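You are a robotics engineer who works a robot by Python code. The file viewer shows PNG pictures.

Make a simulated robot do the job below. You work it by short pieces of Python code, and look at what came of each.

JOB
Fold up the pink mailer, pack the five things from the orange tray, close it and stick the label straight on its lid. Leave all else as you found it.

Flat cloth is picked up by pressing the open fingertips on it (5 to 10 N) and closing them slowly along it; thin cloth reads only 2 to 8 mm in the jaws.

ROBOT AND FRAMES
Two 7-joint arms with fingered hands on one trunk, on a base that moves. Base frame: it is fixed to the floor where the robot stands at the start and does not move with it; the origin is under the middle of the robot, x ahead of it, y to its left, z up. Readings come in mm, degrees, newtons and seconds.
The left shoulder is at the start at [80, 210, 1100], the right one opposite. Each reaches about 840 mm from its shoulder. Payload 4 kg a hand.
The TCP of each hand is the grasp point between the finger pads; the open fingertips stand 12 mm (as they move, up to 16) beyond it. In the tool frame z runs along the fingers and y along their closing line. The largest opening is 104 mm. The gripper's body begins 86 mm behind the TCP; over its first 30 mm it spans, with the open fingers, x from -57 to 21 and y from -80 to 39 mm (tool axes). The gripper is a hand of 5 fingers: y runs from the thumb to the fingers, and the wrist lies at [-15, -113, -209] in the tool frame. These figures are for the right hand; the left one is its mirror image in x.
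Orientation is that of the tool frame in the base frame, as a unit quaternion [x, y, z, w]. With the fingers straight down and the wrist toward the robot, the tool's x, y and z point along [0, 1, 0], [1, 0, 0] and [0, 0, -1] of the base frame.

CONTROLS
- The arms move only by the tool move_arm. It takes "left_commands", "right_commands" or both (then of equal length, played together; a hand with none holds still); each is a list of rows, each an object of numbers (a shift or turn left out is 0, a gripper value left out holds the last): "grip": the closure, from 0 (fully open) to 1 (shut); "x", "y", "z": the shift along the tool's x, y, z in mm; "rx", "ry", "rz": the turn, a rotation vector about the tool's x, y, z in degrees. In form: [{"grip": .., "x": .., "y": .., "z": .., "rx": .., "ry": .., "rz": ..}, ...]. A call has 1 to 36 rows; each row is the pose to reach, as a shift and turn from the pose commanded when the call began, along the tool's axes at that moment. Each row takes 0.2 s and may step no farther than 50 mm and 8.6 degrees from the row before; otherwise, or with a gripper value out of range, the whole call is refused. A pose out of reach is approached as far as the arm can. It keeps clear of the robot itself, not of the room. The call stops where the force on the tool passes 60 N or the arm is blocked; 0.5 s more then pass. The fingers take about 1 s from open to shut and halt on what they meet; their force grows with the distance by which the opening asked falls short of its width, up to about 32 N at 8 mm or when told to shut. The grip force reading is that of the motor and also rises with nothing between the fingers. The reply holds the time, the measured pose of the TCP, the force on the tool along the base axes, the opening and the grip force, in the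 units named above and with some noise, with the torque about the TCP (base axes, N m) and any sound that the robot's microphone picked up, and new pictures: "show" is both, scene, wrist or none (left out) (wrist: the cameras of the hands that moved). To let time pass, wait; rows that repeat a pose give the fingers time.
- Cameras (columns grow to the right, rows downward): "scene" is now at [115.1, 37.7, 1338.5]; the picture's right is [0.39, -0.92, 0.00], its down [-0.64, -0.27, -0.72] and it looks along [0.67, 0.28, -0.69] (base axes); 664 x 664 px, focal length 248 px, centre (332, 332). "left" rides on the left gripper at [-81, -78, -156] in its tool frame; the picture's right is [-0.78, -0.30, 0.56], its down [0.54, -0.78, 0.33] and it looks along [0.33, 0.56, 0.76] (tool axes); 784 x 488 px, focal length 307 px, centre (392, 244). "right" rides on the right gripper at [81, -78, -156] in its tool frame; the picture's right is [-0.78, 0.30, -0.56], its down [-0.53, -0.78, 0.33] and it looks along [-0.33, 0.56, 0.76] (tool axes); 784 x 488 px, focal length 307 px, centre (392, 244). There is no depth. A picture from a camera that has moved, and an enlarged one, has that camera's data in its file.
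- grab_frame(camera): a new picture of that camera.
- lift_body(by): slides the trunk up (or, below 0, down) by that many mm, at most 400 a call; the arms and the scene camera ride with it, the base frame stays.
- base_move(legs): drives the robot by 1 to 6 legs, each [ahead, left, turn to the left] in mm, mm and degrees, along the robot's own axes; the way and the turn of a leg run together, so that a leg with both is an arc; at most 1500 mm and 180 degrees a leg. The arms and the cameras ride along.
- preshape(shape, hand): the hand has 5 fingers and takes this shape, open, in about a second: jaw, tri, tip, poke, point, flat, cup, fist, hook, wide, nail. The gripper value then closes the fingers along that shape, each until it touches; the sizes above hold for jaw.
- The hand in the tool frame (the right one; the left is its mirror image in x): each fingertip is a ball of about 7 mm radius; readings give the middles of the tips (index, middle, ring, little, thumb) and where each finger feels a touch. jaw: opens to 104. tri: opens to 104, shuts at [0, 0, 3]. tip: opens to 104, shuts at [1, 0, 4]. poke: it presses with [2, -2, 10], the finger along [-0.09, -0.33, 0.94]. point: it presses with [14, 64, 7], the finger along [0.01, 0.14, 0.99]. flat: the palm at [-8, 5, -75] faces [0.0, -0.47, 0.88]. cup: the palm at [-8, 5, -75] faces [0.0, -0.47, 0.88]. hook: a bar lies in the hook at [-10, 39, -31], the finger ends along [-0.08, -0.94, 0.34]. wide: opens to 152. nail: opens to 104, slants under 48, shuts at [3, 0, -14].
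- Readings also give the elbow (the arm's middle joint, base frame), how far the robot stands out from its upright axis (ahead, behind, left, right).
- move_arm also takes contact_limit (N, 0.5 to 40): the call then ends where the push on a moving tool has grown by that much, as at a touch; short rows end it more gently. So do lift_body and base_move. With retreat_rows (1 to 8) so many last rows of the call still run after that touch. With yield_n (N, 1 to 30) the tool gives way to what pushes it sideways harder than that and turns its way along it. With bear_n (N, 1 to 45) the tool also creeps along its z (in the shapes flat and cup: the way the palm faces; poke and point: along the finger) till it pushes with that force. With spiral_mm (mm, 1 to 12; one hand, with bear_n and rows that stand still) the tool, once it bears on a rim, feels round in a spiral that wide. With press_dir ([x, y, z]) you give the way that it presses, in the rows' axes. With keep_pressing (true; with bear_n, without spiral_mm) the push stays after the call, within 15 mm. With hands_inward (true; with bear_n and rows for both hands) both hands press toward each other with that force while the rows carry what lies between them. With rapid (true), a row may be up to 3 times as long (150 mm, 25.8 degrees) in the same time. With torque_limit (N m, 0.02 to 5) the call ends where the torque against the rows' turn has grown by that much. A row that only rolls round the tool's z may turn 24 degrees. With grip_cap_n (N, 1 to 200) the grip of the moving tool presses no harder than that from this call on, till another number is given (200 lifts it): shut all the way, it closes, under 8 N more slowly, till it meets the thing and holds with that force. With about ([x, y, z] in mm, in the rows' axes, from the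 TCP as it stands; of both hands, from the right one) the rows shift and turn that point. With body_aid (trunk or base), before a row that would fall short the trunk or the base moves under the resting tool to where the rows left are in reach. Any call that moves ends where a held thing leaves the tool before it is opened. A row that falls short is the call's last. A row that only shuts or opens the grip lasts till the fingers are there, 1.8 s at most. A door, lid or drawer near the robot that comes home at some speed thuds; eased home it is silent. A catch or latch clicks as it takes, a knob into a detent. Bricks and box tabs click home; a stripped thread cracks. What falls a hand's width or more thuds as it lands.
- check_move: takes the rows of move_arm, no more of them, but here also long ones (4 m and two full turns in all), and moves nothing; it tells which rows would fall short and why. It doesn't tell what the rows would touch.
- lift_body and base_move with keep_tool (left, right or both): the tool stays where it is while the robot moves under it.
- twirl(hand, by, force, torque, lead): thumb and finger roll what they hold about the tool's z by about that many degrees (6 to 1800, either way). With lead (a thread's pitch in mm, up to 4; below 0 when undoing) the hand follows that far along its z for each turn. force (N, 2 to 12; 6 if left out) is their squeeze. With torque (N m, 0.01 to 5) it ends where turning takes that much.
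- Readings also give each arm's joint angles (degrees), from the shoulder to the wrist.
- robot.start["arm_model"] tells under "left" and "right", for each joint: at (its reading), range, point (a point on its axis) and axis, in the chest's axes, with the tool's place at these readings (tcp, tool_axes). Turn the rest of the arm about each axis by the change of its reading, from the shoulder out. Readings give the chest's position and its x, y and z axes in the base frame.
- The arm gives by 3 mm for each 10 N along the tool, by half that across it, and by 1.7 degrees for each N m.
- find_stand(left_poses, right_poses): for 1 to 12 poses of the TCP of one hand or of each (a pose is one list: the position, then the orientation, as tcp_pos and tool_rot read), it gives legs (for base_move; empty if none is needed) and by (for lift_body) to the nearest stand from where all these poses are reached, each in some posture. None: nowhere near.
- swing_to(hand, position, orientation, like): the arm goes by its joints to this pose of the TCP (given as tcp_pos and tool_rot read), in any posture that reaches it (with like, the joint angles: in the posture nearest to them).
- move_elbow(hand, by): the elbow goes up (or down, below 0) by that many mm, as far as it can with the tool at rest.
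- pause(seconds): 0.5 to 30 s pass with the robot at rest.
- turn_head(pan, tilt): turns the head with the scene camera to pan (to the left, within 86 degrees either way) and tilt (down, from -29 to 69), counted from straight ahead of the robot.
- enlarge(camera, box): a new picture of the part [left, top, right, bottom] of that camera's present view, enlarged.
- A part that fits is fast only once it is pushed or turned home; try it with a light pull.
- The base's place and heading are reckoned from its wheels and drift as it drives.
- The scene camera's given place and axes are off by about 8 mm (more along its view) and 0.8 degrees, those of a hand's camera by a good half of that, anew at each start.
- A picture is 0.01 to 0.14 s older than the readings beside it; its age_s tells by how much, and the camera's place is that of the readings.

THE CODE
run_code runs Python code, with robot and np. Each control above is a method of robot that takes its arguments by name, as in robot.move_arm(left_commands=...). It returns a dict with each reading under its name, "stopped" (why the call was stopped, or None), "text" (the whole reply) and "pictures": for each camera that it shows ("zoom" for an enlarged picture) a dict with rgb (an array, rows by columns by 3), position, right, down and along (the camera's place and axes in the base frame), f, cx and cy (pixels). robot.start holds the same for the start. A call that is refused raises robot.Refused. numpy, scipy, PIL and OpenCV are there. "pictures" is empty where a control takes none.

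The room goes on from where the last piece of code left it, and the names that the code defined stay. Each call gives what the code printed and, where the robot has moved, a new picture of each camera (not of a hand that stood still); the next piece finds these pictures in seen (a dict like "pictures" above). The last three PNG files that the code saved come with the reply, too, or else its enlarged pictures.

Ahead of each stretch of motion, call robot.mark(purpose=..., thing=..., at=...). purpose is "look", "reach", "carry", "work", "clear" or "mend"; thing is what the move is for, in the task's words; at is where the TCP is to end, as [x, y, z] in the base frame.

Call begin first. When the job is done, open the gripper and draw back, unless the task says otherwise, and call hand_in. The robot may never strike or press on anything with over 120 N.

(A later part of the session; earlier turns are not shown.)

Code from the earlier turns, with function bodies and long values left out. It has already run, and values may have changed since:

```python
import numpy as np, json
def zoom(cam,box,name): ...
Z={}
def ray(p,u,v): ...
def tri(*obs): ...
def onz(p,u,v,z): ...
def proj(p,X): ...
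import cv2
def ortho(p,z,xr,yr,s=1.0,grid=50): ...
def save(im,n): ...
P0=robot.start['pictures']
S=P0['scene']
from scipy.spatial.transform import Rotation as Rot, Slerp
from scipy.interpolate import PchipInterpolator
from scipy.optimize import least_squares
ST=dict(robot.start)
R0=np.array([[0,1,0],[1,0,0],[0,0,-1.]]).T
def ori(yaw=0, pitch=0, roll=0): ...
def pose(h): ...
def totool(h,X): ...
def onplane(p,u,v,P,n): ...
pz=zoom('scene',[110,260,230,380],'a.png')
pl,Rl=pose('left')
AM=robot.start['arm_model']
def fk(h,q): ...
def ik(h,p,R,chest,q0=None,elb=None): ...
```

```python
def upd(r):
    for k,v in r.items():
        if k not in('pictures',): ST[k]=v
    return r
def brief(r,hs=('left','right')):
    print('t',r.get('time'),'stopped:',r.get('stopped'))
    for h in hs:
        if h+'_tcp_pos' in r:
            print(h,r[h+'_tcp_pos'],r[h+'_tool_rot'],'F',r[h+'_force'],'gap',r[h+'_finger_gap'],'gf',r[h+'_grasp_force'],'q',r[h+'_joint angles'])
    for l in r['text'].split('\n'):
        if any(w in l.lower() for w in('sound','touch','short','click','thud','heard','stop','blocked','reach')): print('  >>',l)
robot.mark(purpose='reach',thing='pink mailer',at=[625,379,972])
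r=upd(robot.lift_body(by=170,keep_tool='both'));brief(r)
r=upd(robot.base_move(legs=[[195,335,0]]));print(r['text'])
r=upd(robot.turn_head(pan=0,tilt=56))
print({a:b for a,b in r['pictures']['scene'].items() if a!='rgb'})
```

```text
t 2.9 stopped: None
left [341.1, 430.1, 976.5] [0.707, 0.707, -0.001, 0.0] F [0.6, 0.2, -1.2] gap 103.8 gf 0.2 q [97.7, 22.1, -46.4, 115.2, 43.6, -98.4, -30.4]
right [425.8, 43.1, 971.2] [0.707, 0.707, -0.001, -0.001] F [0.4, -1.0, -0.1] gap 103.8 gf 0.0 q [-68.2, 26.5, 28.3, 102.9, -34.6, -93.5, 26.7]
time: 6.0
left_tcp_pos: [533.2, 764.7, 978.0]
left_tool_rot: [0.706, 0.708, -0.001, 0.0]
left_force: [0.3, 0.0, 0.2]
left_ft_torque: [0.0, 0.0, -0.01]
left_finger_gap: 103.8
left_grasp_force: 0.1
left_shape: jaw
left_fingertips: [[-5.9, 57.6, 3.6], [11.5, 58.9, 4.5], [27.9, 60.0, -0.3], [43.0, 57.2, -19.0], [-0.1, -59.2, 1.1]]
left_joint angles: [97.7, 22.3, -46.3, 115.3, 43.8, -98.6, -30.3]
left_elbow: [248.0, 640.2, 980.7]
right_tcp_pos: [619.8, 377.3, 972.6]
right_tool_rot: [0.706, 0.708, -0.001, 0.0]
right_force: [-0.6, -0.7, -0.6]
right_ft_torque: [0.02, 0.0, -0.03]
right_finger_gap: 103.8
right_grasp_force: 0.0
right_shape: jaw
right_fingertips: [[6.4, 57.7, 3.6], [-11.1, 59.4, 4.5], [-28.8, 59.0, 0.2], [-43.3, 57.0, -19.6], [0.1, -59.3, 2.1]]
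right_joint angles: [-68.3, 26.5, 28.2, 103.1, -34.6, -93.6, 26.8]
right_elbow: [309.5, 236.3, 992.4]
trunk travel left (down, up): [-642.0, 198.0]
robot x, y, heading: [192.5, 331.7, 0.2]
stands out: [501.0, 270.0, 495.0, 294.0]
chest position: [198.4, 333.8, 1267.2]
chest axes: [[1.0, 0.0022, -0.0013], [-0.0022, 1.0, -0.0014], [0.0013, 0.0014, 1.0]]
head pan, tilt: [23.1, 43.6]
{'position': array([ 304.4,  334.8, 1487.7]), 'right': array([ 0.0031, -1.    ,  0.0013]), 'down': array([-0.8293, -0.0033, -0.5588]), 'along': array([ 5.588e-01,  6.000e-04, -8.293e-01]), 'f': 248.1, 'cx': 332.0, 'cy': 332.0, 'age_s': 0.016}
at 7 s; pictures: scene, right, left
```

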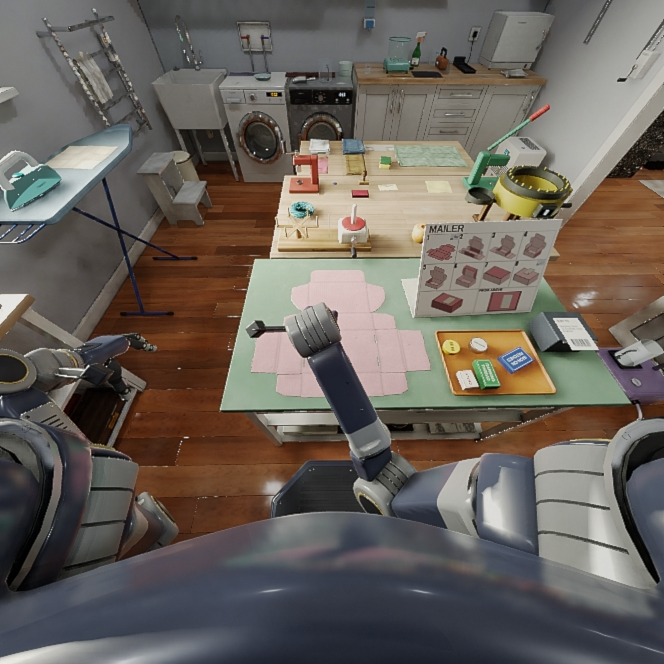

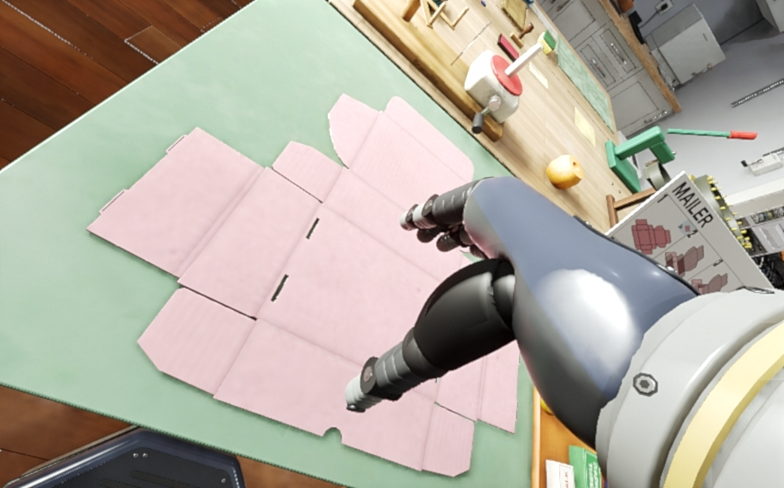

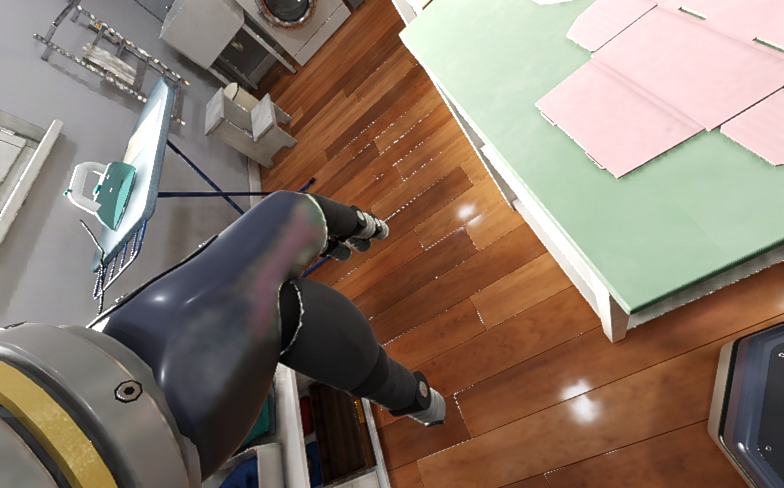

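```python
P1=dict(seen)
robot.mark(purpose='reach',thing='pink mailer front wall',at=[535,380,815])
r=upd(robot.preshape(shape='nail',hand='left'));brief(r,['left']);print(r['left_fingertips'])
Z['s3']=zoom('scene',[220,240,460,420],'a.png')
save(ortho(Z['s3'],798,(480,1100),(-20,680),1.3),'a.png')
save(ortho(P1['right'],798,(480,1100),(-20,680),1.3),'b.png')
zoom('scene',[60,305,170,415],'c.png')
```

```text
t 8.1 stopped: None
left [533.3, 764.6, 978.0] [0.706, 0.708, -0.001, 0.0] F [0.3, 0.8, 0.6] gap 98.5 gf 0.1 q [97.7, 22.3, -46.3, 115.3, 43.8, -98.6, -30.3]
[[-1.2, 57.3, 2.5], [9.3, -4.3, -45.8], [24.9, -7.2, -52.2], [37.4, -10.2, -56.3], [-0.1, -59.2, 1.1]]
at 8 s; pictures: scene, left, a.png, b.png, c.png
```

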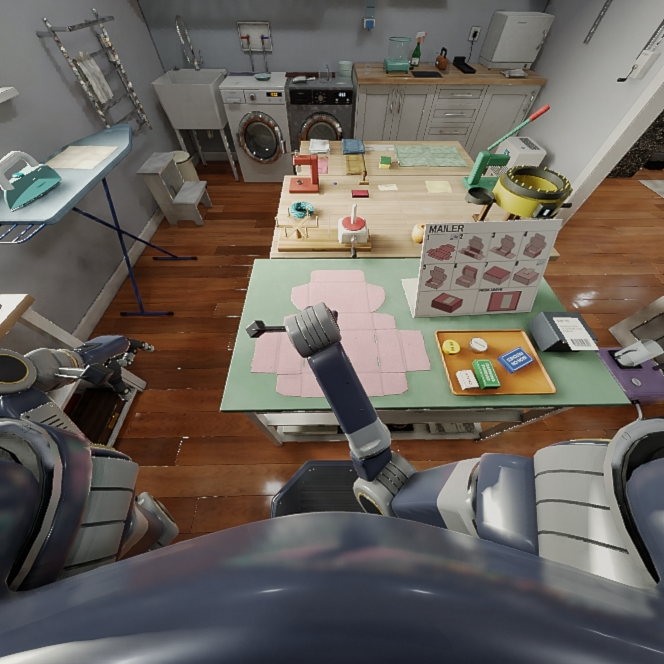

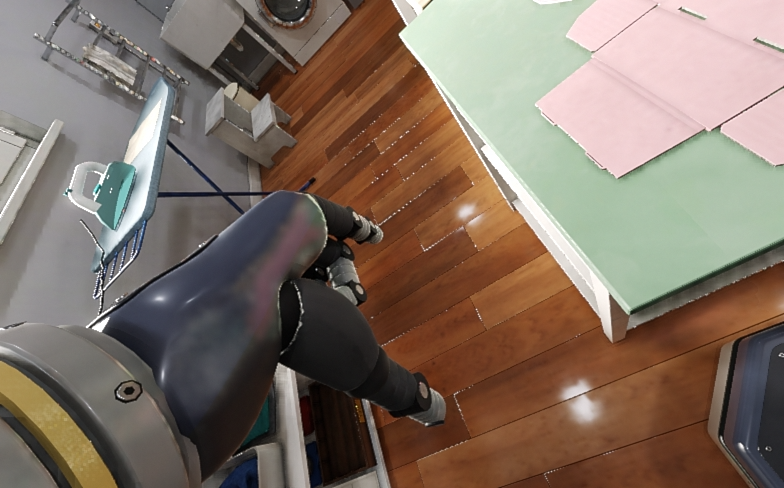

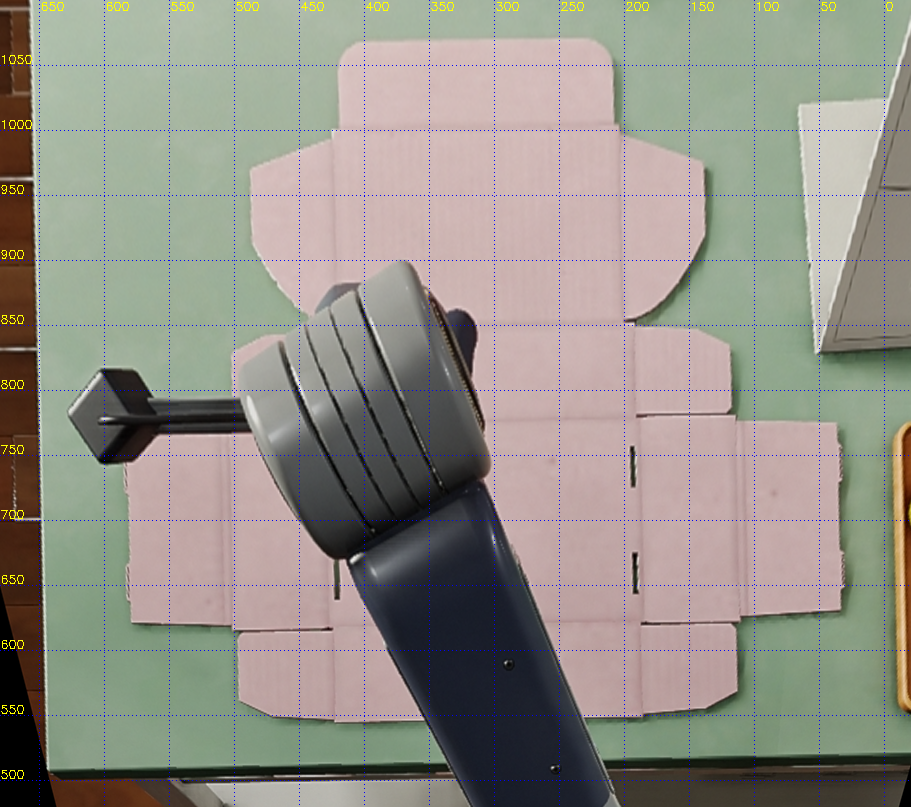

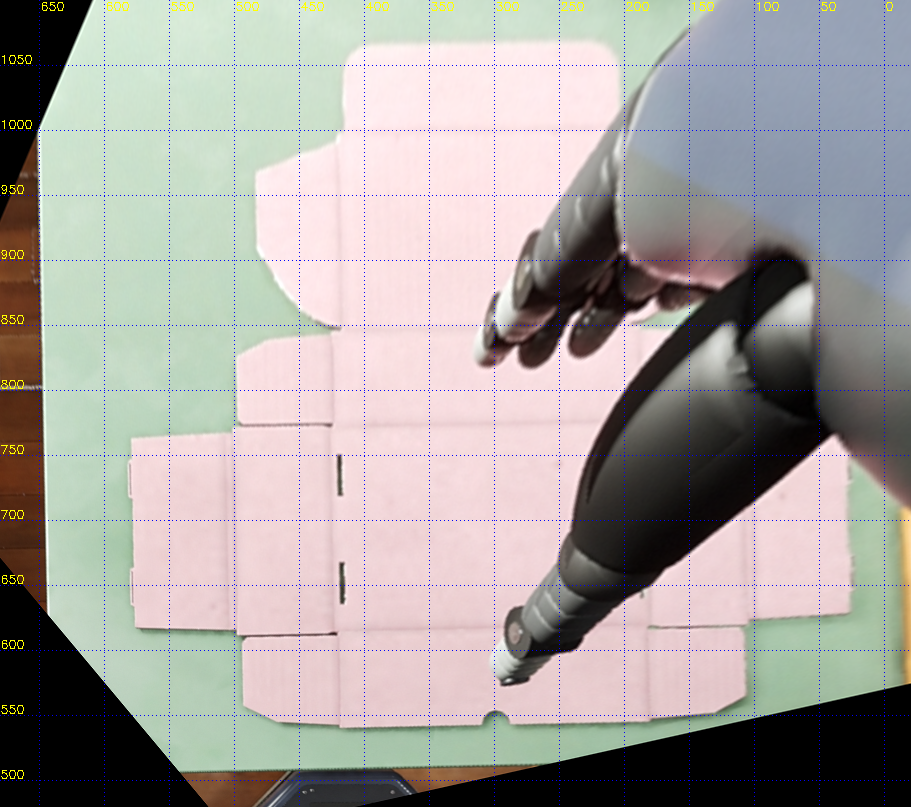

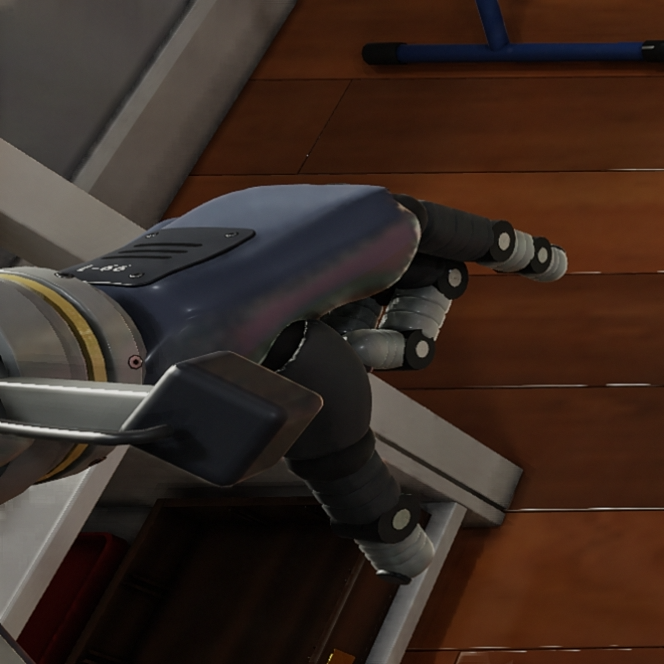

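```python
def dense(h,wps,v=36,w=7.0,start=None):
    p0,Rs=start if start is not None else pose(h)
    P=[p0]+[np.array(a[0],float) for a in wps];Rr=[Rs]+[a[1] for a in wps]
    G=[GRIP[h]]
    for a in wps: G.append(a[2] if len(a)>2 and a[2] is not None else G[-1])
    s=[0]
    for i in range(1,len(P)):
        ang=np.degrees(Rot.from_matrix(Rr[i]@Rr[i-1].T).magnitude())
        s.append(s[-1]+max(np.linalg.norm(P[i]-P[i-1])/v,ang/w,abs(G[i]-G[i-1])*4,1e-3))
    s=np.array(s);fp=PchipInterpolator(s,np.array(P));sl=Slerp(s,Rot.from_matrix(np.array(Rr)))
    return s[-1],lambda t:(fp(t*s[-1]),sl(min(t,1)*s[-1]).as_matrix(),float(np.interp(t*s[-1],s,G)))
def ease(n):
    w=np.ones(n)
    if n>=4: w[0]=w[-1]=0.5
    if n>=8: w[0]=w[-1]=0.35;w[1]=w[-2]=0.75
    return np.cumsum(w)/w.sum()
GRIP={'left':0.0,'right':0.0}
def plan(left=None,right=None,v=36,w=7.0,n=None):
    D={h:dense(h,x,v,w) for h,x in(('left',left),('right',right)) if x}
    L=max(d[0] for d in D.values());N=n or max(1,int(np.ceil(L+(1.8 if L>6 else 1 if L>3 else 0))))
    while True:
        out={h:[d[1](t) for t in ease(N)] for h,d in D.items()};ok=True
        for h,ps in out.items():
            q=[pose(h)]+ps
            for a,b in zip(q,q[1:]):
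                if np.linalg.norm(a[0]-b[0])>48 or np.degrees(Rot.from_matrix(a[1]@b[1].T).magnitude())>8.3: ok=False
        if ok: return out
        N+=1
def rows(h,ps,ref=None):
    p0,Rs=ref if ref is not None else pose(h);o=[]
    for a in ps:
        d=(np.array(a[0])-p0)@Rs;rv=np.degrees(Rot.from_matrix(Rs.T@a[1]).as_rotvec())
        row=dict(x=d[0],y=d[1],z=d[2],rx=rv[0],ry=rv[1],rz=rv[2])
        if len(a)>2 and a[2] is not None: row['grip']=min(1,max(0,a[2]))
        o.append({k:round(float(x),3) for k,x in row.items()})
    return o
def chk(pl):
    r=robot.check_move(**{h+'_commands':rows(h,ps) for h,ps in pl.items()});print('CHECK',len(next(iter(pl.values()))),'rows:',r['text'][:700])
def run(pl,quiet=False,**kw):
    r=upd(robot.move_arm(**{h+'_commands':rows(h,ps) for h,ps in pl.items()},**kw))
    for h,ps in pl.items():
        if len(ps[-1])>2 and ps[-1][2] is not None: GRIP[h]=ps[-1][2]
    if not quiet: brief(r,list(pl))
    return r
def tips(h):
    p,R=pose(h);return (np.array(ST[h+'_fingertips'])@R.T+p).round(1)
# ---- box model
BX=dict(c=np.array([694.5,302.0]),yaw=1.0,z=797.0)
W2,L2,H=78.7,119.5,73.0
def b2w(u,v,z=0):
    a=np.radians(BX['yaw']);return np.array([BX['c'][0]+u*np.cos(a)-v*np.sin(a),BX['c'][1]+u*np.sin(a)+v*np.cos(a),BX['z']+z])
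def w2b(X):
    a=np.radians(BX['yaw']);d=np.array(X[:2])-BX['c'];return np.array([d[0]*np.cos(a)+d[1]*np.sin(a),-d[0]*np.sin(a)+d[1]*np.cos(a),X[2]-BX['z']]).round(1)
def hinge(p,ax,ang):
    R=Rot.from_rotvec(np.array(ax,float)*np.radians(ang)).as_matrix();T=np.eye(4);T[:3,:3]=R;T[:3,3]=np.array(p)-R@np.array(p,float);return T
A0=dict(front=0,back=0,lid=0,tuck=0,efL=0,efR=0,ebL=0,ebR=0,oL=0,oR=0,sL=0,sR=0,iL=0,iR=0,dL=0,dR=0)
ANG=dict(A0)
def panels(a=None):
    a={**ANG,**(a or {})};o={};I=np.eye(4)
    ub=W2+74;ut=ub+152
    Tf=hinge([-W2,0,0],[0,1,0],a['front']);Tb=hinge([W2,0,0],[0,-1,0],a['back'])
    Tl=Tb@hinge([ub,0,0],[0,-1,0],a['lid']);Tt=Tl@hinge([ut,0,0],[0,-1,0],a['tuck'])
    o['base']=(I,[(-W2,-L2),(W2,-L2),(W2,L2),(-W2,L2)])
    o['front']=(Tf,[(-W2,-119),(-W2,119),(-W2-H,119),(-W2-H,-119)])
    o['back']=(Tb,[(W2,-119),(W2,119),(ub,119),(ub,-119)])
    o['lid']=(Tl,[(ub,-110),(ub,110),(ut,110),(ut,-110)])
    o['tuck']=(Tt,[(ut,-105),(ut,105),(ut+52,105),(ut+64,99),(ut+69,87),(ut+69,-87),(ut+64,-99),(ut+52,-105)])
    for s,k in((1,'L'),(-1,'R')):
        ax=[s,0,0]
        o['ef'+k]=(Tf@hinge([0,s*118,0],ax,a['ef'+k]),[(-W2-2,s*118),(-W2-2,s*192),(-W2-57,s*192),(-W2-68,s*168),(-W2-71,s*118)])
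        o['eb'+k]=(Tb@hinge([0,s*118,0],ax,a['eb'+k]),[(W2+2,s*118),(W2+2,s*192),(W2+57,s*192),(W2+68,s*168),(W2+71,s*118)])
        To=hinge([0,s*L2,0],ax,a['o'+k]);Ts=To@hinge([0,s*195,0],ax,a['s'+k]);Ti=Ts@hinge([0,s*202,0],ax,a['i'+k])
        o['o'+k]=(To,[(-W2-1,s*L2),(W2+1,s*L2),(W2+1,s*195),(-W2-1,s*195)])
        o['s'+k]=(Ts,[(-76,s*195),(76,s*195),(76,s*202),(-76,s*202)])
        o['i'+k]=(Ti,[(-76,s*202),(76,s*202),(73,s*274),(-73,s*274)])
        o['d'+k]=(Tl@hinge([0,s*110,0],ax,a['d'+k]),[(ub+3,s*110),(ub+12,s*132),(ub+32,s*153),(ub+66,s*174),(ub+122,s*174),(ub+146,s*110)])
    out={}
    for k,(T,pl) in o.items():
        q=np.array([[x,y,0,1] for x,y in pl])@T.T;out[k]=np.array([b2w(*x[:3]) for x in q])
    return out
def overlay(p,a=None,col=(0,0,255)):
    im=np.ascontiguousarray(p['rgb']).copy()
    for k,q in panels(a).items():
        if min((q-p['position'])@p['along'])<10: continue
        uv=np.array([proj(p,x) for x in q])-.5;cv2.polylines(im,[(uv*16).astype(np.int32)],True,col,1,cv2.LINE_AA,4)
    return im
save(overlay(P1['right']),'a.png');save(overlay(Z['s3']),'b.png');save(overlay(P1['left']),'c.png')
```

```text
at 8 s; pictures: a.png, b.png, c.png
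```

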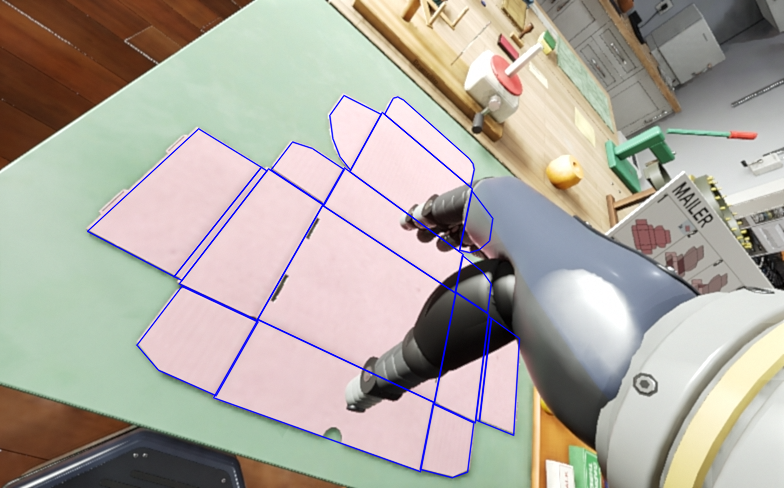

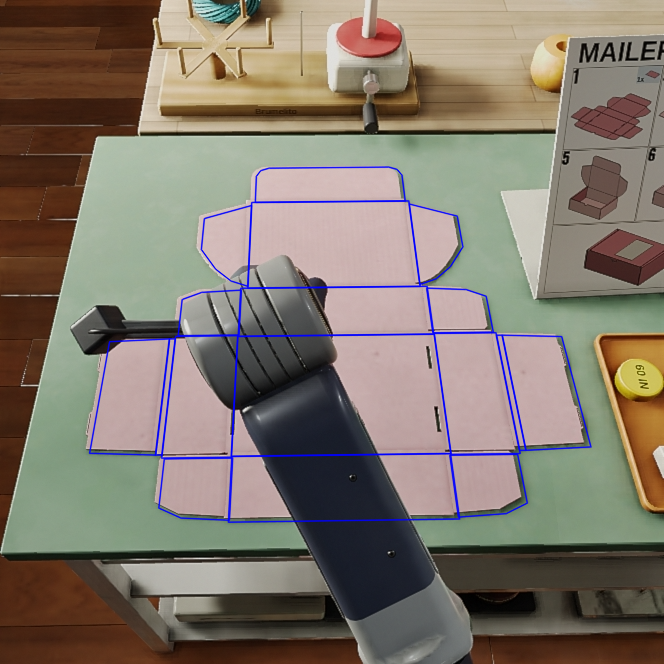

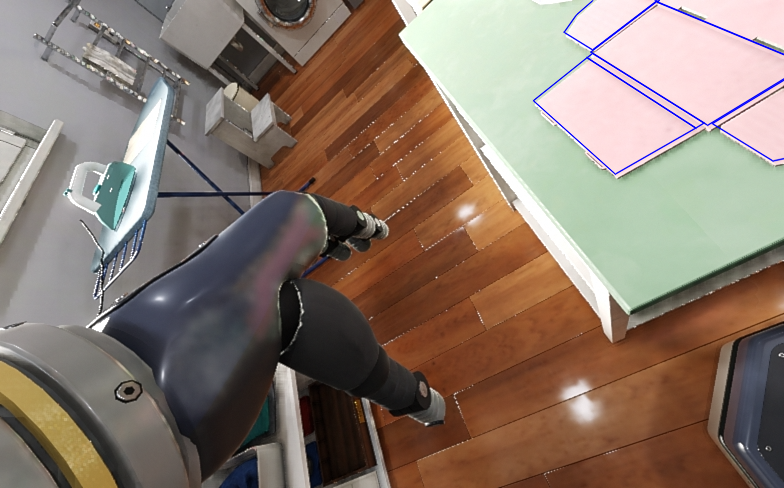

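```python
Rr=ori(85,0);pr=b2w(-5,-60,32)
Rl=ori(-20,20);pl=b2w(-168,65,32)-Rl@np.array([0,-24,-8])
PL=plan(left=[(pl+[0,60,60],ori(-18,15),0.55),(pl,Rl,0.6)],right=[(pr+[-5,10,50],ori(65,0),0.45),(pr,Rr,0.5)])
chk(PL);print(pl,pr)
```

```text
CHECK 15 rows: left hand would fall short: row 13, 14, 15 (row 13: the arm would meet the robot's body; short by 32.0 mm and 2.0 degrees; another posture of the arm reaches the last pose; with body_aid the robot looks for a place from which the rows are in reach)
left fingertips at the last pose, as now bent (base frame): [[601.0, 334.0, 848.0], [534.0, 369.0, 872.0], [535.0, 386.0, 877.0], [536.0, 399.0, 880.0], [498.0, 373.0, 808.0]]
right fingertips at the last pose, as now bent (base frame): [[689.0, 299.0, 826.0], [706.0, 299.0, 825.0], [723.0, 297.0, 829.0], [738.0, 294.0, 848.0], [685.0, 182.0, 827.0]]
[549.15486455 355.40882236 829.69094247] [690.54790591 241.92187626 829.        ]
at 8 s; pictures: scene
```

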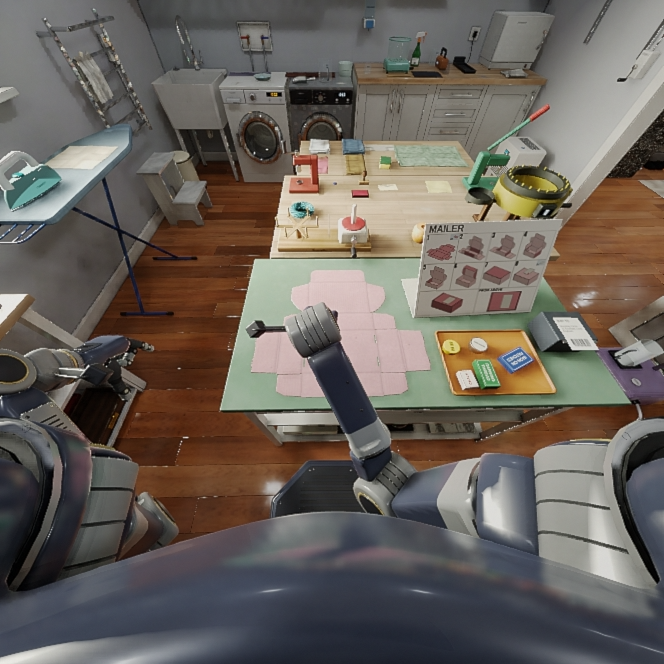

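```python
for yaw,pit,v in [(-20,12,85),(-30,15,85),(-30,20,90),(-40,20,85),(-10,12,90)]:
    Rl=ori(yaw,pit);pl=b2w(-168,v,32)-Rl@np.array([0,-24,-8])
    PL=plan(left=[(pl+[0,60,60],ori(yaw,15),0.55),(pl,Rl,0.6),(pl+[0,0,-28],Rl,0.6)])
    print(yaw,pit,v);r=robot.check_move(left_commands=rows('left',PL['left']));print(r['text'].split('\n')[0][:260])
print(r.keys())
```

```text
-20 12 85
every row is in reach
-30 15 85
every row is in reach
-30 20 90
every row is in reach
-40 20 85
every row is in reach
-10 12 90
left hand would fall short: row 12, 13, 14 (row 12: the arm would meet the robot's body; short by 25.0 mm and 1.0 degrees; another posture of the arm reaches the last pose; with body_aid the robot looks for a place from which the rows are in reach)
dict_keys(['stopped', 'text', 'left hand would fall short', 'left fingertips at the last pose, as now bent (base frame)', 'pictures'])
at 8 s; pictures: scene
```

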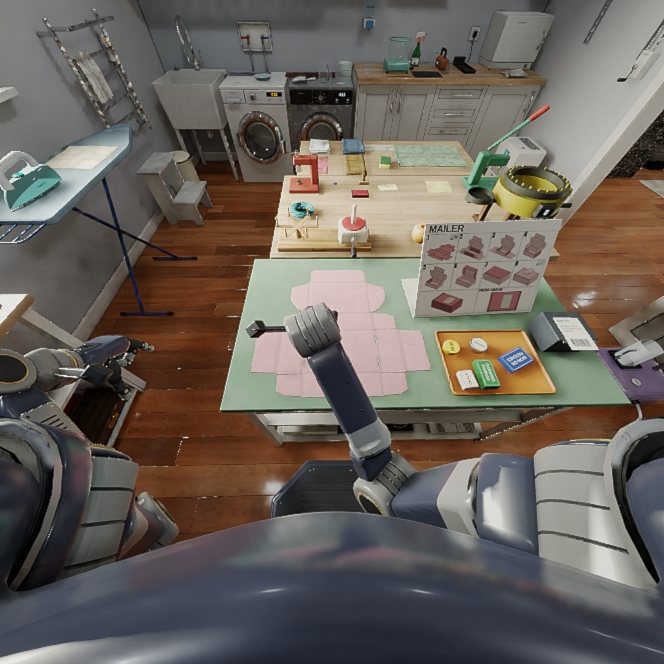

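```python
Rr=ori(85,0);pr=b2w(-5,-60,32)
Rl=ori(-20,12);pl=b2w(-165,85,28)-Rl@np.array([0,-24,-8])
PL=plan(left=[(pl+[0,60,55],ori(-18,10),0.55),(pl,Rl,0.6)],right=[(pr+[-5,10,50],ori(65,0),0.45),(pr,Rr,0.5)])
robot.mark(purpose='reach',thing='pink mailer front wall',at=pl.round().tolist())
r=run(PL,show='both')
print(r['left_fingertips'],r['right_fingertips']);print(tips('left'),tips('right'))
pc=r['pictures']
uv=proj(pc['right'],tips('left')[4]);print(uv)
zoom('right',[int(uv[0]-50),int(uv[1]-70),int(uv[0]+110),int(uv[1]+30)],'a.png')
uv=proj(pc['left'],tips('left')[4]);print(uv)
zoom('left',[int(uv[0]-100),int(uv[1]-90),int(uv[0]+100),int(uv[1]+40)],'b.png')
```

```text
t 12.0 stopped: None
left [551.7, 375.5, 821.9] [0.815, 0.57, 0.06, 0.084] F [-0.1, 0.0, 0.0] gap 41.0 gf 0.1 q [75.7, -62.3, -37.6, 109.8, 21.7, -44.7, -93.7]
right [691.2, 242.1, 827.8] [0.044, 0.999, 0.001, -0.003] F [0.5, 0.1, -0.3] gap 51.8 gf 0.1 q [-20.7, 30.9, 33.2, 67.1, 20.8, -95.6, -91.4]
[[-1.2, 26.8, -13.4], [9.2, -3.7, -47.3], [25.7, -6.5, -54.4], [36.9, -8.2, -61.6], [-0.9, -29.3, -14.6]] [[6.4, 32.8, 4.7], [-10.9, 33.2, 4.3], [-28.0, 35.2, 0.4], [-42.3, 35.4, -12.3], [0.2, -34.2, 4.3]]
[[573.3 366.3 840.5]
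 [542.3 388.6 867.5]
 [544.  405.6 873.9]
 [544.9 417.1 880.6]
 [521.6 385.5 830.2]] [[687.7 275.3 823.2]
 [705.  274.2 823.5]
 [722.2 274.7 827.3]
 [736.5 273.6 839.9]
 [688.  208.1 823.4]]
[229.79148736  -7.81120275]
Traceback (most recent call last):
  File "code15", line 9, in <module>
    zoom('right',[int(uv[0]-50),int(uv[1]-70),int(uv[0]+110),int(uv[1]+30)],'a.png')
    ~~~~^^^^^^^^^^^^^^^^^^^^^^^^^^^^^^^^^^^^^^^^^^^^^^^^^^^^^^^^^^^^^^^^^^^^^^^^^^^^
  File "code2", line 2, in zoom
    r=robot.enlarge(camera=cam,box=box)
Refused: -77 is not a number from 0 to 488
at 12 s; pictures: scene, right, left
```

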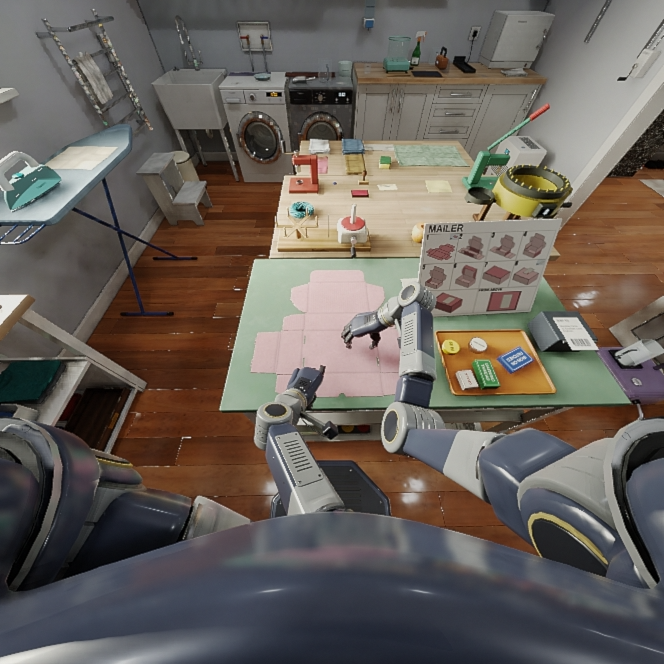

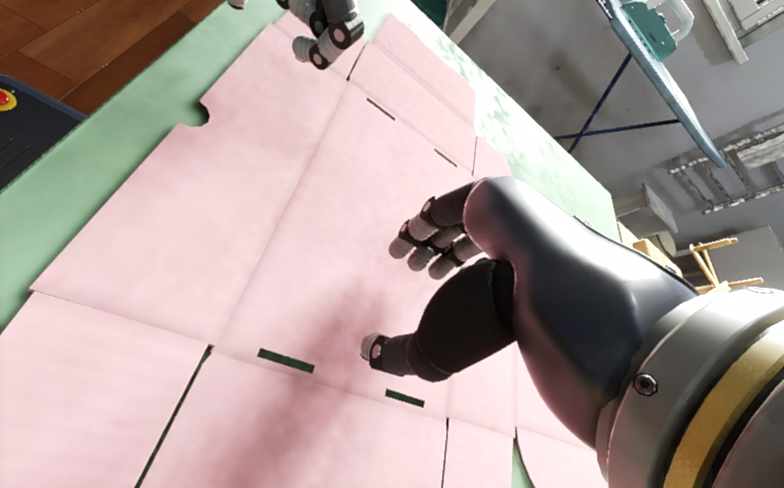

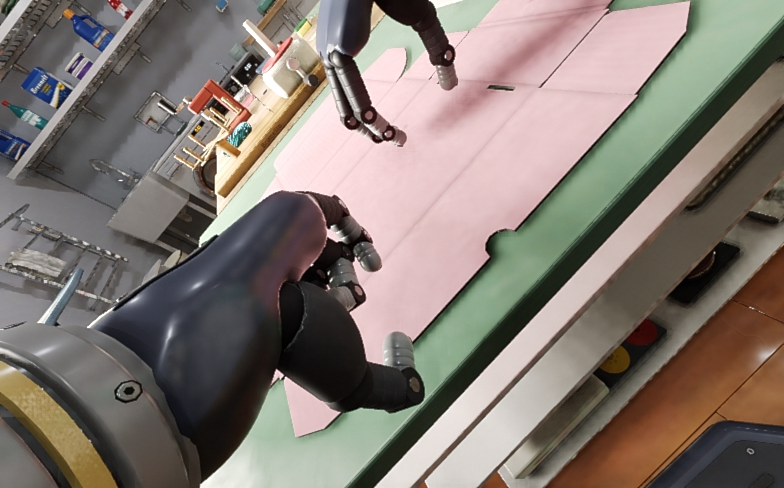

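```python
def zoomat(cam,X,half=65,name='a.png',p=None):
    p=p or robot.grab_frame(camera=cam)['pictures'][cam]
    u,v=proj(p,X);Hh,Ww=p['rgb'].shape[:2];hv=half*Hh/Ww
    u=min(max(u,half),Ww-half);v=min(max(v,hv),Hh-hv)
    return zoom(cam,[int(u-half),int(v-hv),int(u+half),int(v+hv)],name)
pa=zoomat('left',tips('left')[4],65,'a.png')
pb=zoom('right',[220,0,380,100],'b.png')
pcz=zoom('scene',[255,350,365,460],'c.png')
print(ST['left_elbow'],ST['right_elbow'])
for p in(pa,pb):print([proj(p,t).round() for t in tips('left')])
```

```text
[196.6, 280.4, 1141.5] [402.7, 183.8, 1000.1]
[array([ 243., -266.]), array([ -8., -28.]), array([-205.,   80.]), array([-364.,  147.]), array([392., 247.])]
[array([378., 244.]), array([ 283., -215.]), array([ 369., -304.]), array([ 429., -385.]), array([ 49., -38.])]
at 12 s; pictures: a.png, b.png, c.png
```

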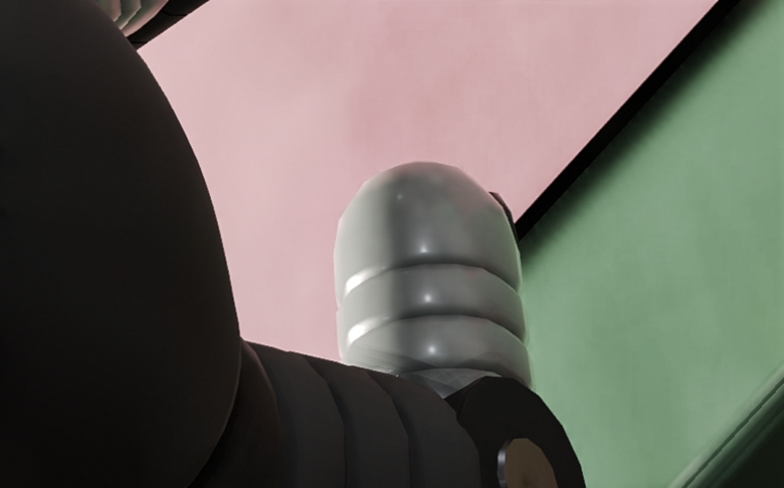

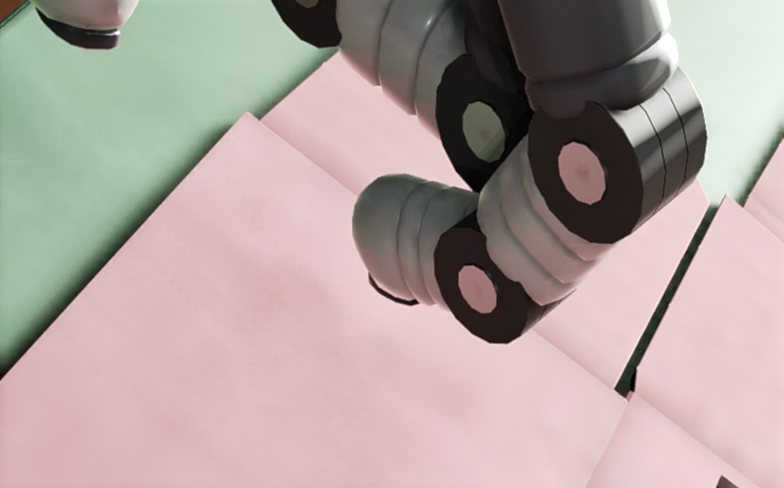

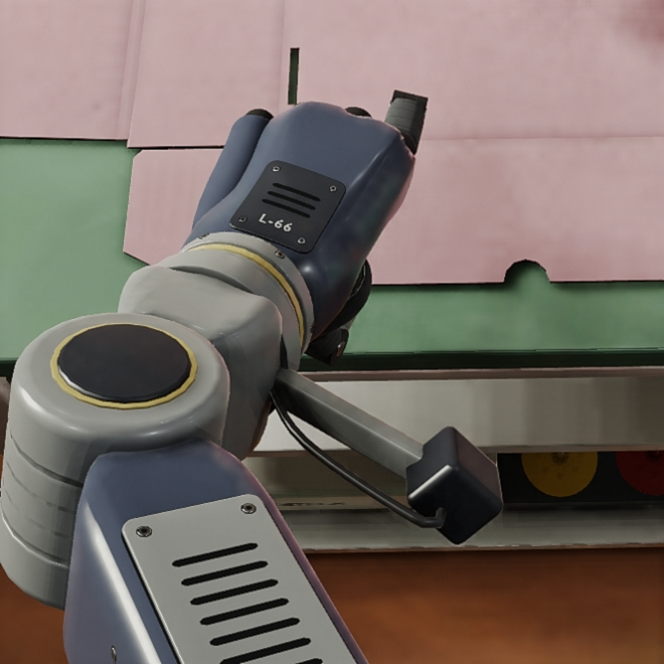

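```python
p,R=pose('right')
robot.mark(purpose='work',thing='hold the pink mailer down',at=(p+[0,0,-20]).round().tolist())
ps=[(p+[0,0,-d],R,None) for d in (5,10,12,12,12,12,12)]
r=run({'right':ps},bear_n=10,keep_pressing=True);print(r['text']);print(tips('right'))
```

```text
t 13.5 stopped: None
right [692.1, 243.7, 815.2] [0.044, 0.999, -0.001, -0.001] F [-1.2, 0.0, 10.3] gap 52.6 gf 0.2 q [-20.3, 30.6, 32.8, 64.6, 20.9, -93.2, -92.5]
  >> right_touch: [-, [-9.0, 31.5, 11.9], -, -, [4.5, -37.9, 11.7]]
time: 13.5
left_tcp_pos: [551.4, 375.9, 821.9]
left_tool_rot: [0.815, 0.57, 0.06, 0.084]
left_force: [0.2, 0.5, 0.1]
left_mean force: [0.34, 0.09, -0.08]
left_ft_torque: [0.05, 0.0, -0.02]
left_finger_gap: 41.0
left_grasp_force: 0.1
left_shape: nail
left_fingertips: [[-1.2, 26.8, -13.4], [9.2, -3.7, -47.3], [25.7, -6.5, -54.4], [36.9, -8.2, -61.6], [-0.9, -29.3, -14.6]]
left_joint angles: [75.8, -62.2, -37.7, 109.7, 21.6, -44.7, -93.7]
left_elbow: [198.0, 280.5, 1142.0]
right_tcp_pos: [692.1, 243.7, 815.2]
right_tool_rot: [0.044, 0.999, -0.001, -0.001]
right_force: [-1.2, 0.0, 10.3]
right_mean force: [-1.42, 0.13, 12.29]
right_still pressing with: 10
right_ft_torque: [-0.11, 0.03, 0.02]
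right_finger_gap: 52.6
right_grasp_force: 0.2
right_shape: jaw
right_fingertips: [[6.4, 32.8, 4.7], [-10.9, 33.2, 4.3], [-28.0, 35.2, 0.4], [-42.3, 35.4, -12.3], [0.6, -34.4, 2.4]]
right_touch: [-, [-9.0, 31.5, 11.9], -, -, [4.5, -37.9, 11.7]]
right_joint angles: [-20.3, 30.6, 32.8, 64.6, 20.9, -93.2, -92.5]
right_elbow: [403.0, 181.6, 998.1]
right joints allow a turn about the tool's z of: [240.0, -100.0]
trunk travel left (down, up): [-642.0, 198.0]
robot x, y, heading: [192.4, 331.7, 0.2]
stands out: [561.0, 270.0, 292.0, 293.0]
chest position: [196.2, 332.4, 1266.8]
chest axes: [[1.0, 0.0021, -0.0008], [-0.0021, 1.0, 0.0003], [0.0008, -0.0003, 1.0]]
head pan, tilt: [0.1, 55.9]
[[688.6 276.9 810.4]
 [705.9 275.8 810.8]
 [723.1 276.3 814.7]
 [737.4 275.3 827.3]
 [688.5 209.5 812.9]]
at 14 s; pictures: scene, right
```

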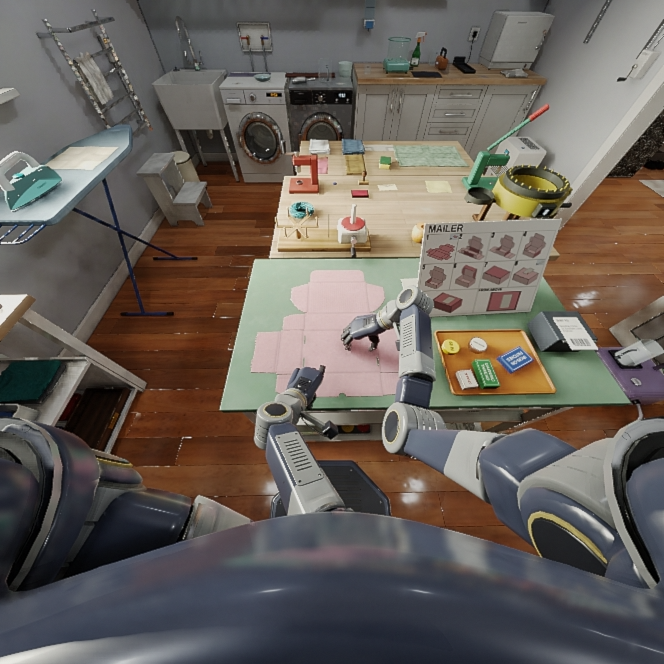

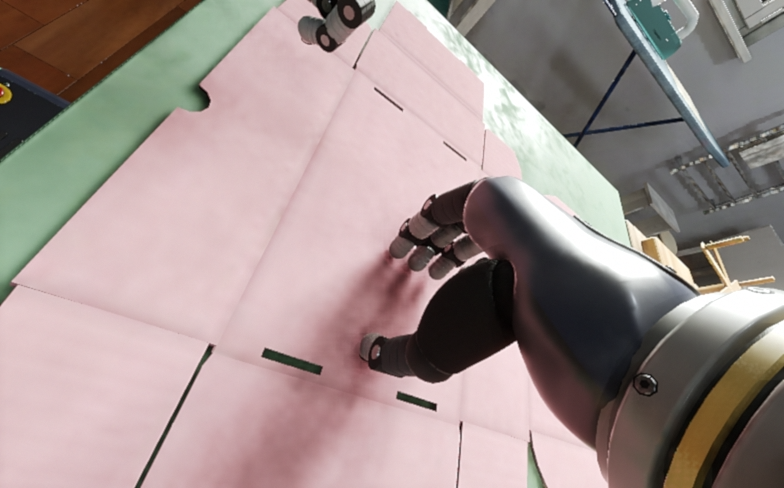

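```python
BX['z']=803.4
P2={c:robot.grab_frame(camera=c)['pictures'][c] for c in('left','right')}
Z['s4']=zoom('scene',[240,260,440,410],'a.png')
save(ortho(P2['left'],803.4,(490,800),(80,520),2.2,25),'a.png')
save(ortho(P2['right'],803.4,(490,800),(80,520),2.2,25),'b.png')
save(ortho(Z['s4'],803.4,(490,800),(80,520),2.2,25),'c.png')
```

```text
at 14 s; pictures: a.png, b.png, c.png
```

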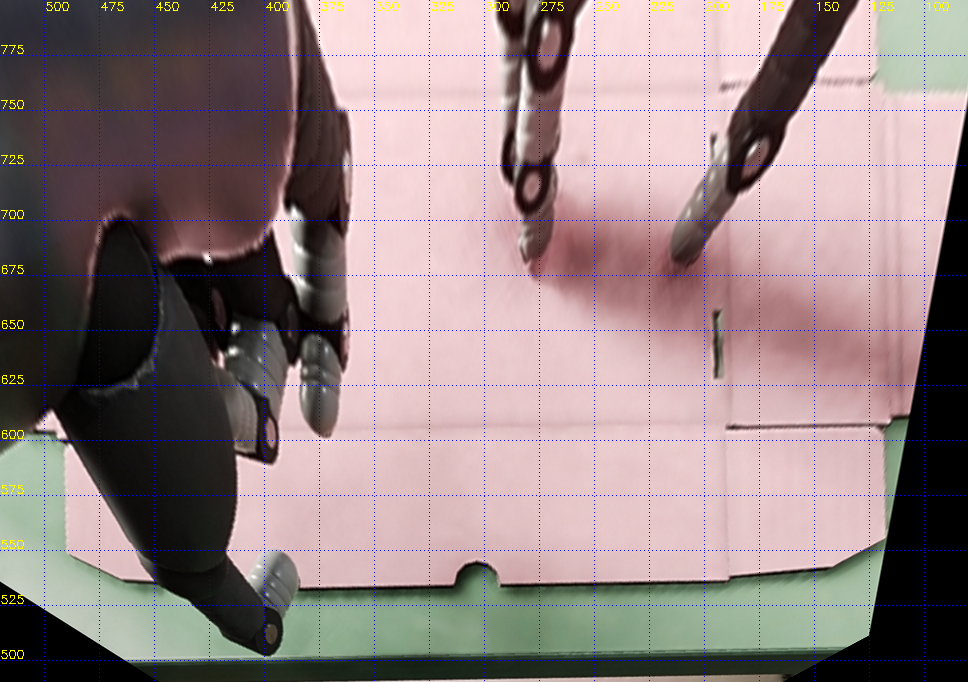

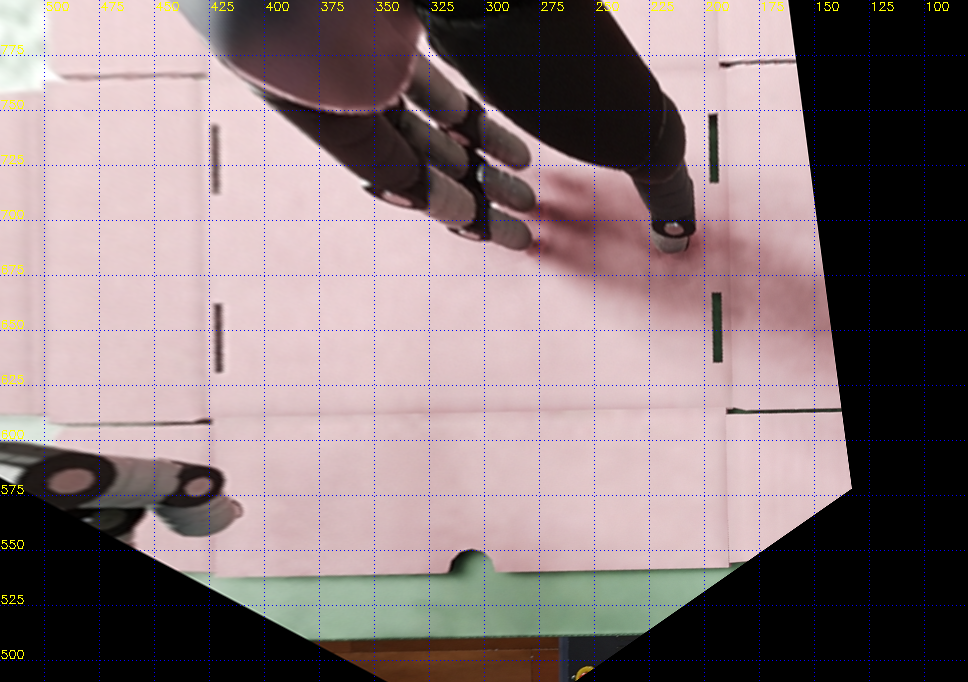

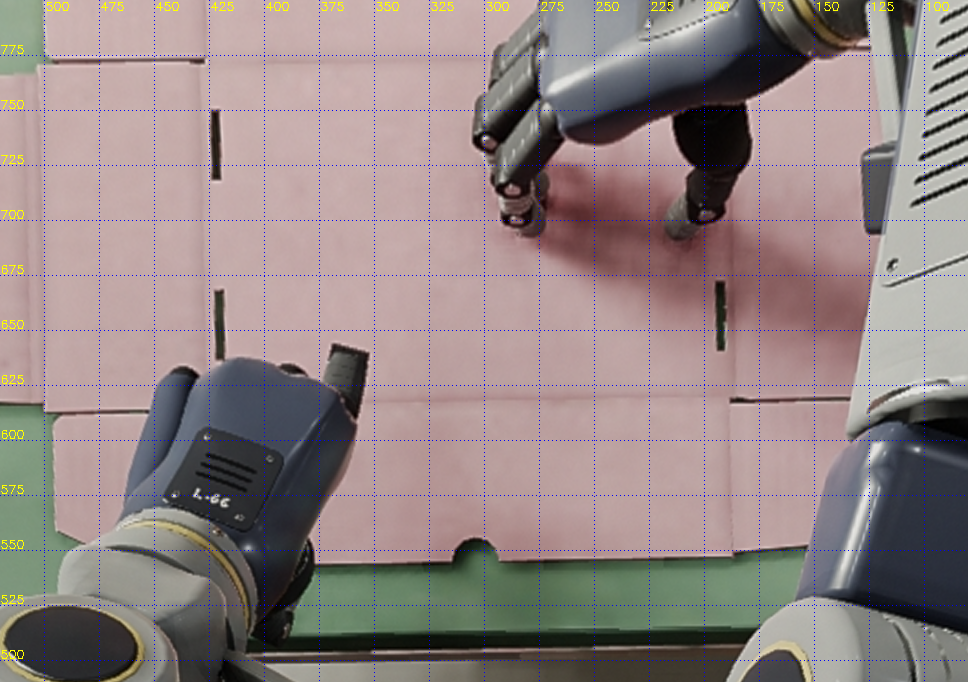

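```python
def drawtips(p,im=None):
    im=np.ascontiguousarray(p['rgb']).copy() if im is None else im
    for h in('left','right'):
        for t in tips(h):
            d=(t-p['position'])@p['along']
            if d>20:
                u,v=proj(p,t)
                if abs(u)<3000 and abs(v)<3000: cv2.circle(im,(int(u),int(v)),int(7.2*p['f']/d),(255,255,0),1)
    return im
C1=zoom('right',[340,215,500,385],'a.png');save(drawtips(C1),'a.png')
C2=zoom('left',[340,50,500,160],'b.png');save(drawtips(C2),'b.png')
C3=zoom('left',[300,225,460,385],'c.png');save(drawtips(C3),'c.png')
TL,TR=tips('left'),tips('right')
for C in(C1,C2,C3): print([proj(C,t).round().tolist() for t in np.r_[TL[[0,4]],TR[[0,1,2,4]]]])
```

```text
[[62.0, -527.0], [-142.0, -704.0], [322.0, 113.0], [378.0, 148.0], [442.0, 172.0], [252.0, 400.0]]
[[158.0, 934.0], [268.0, 1311.0], [327.0, 423.0], [294.0, 401.0], [250.0, 376.0], [533.0, 173.0]]
[[353.0, 108.0], [429.0, 368.0], [469.0, -243.0], [446.0, -258.0], [416.0, -275.0], [611.0, -415.0]]
at 14 s; pictures: a.png, b.png, c.png
```

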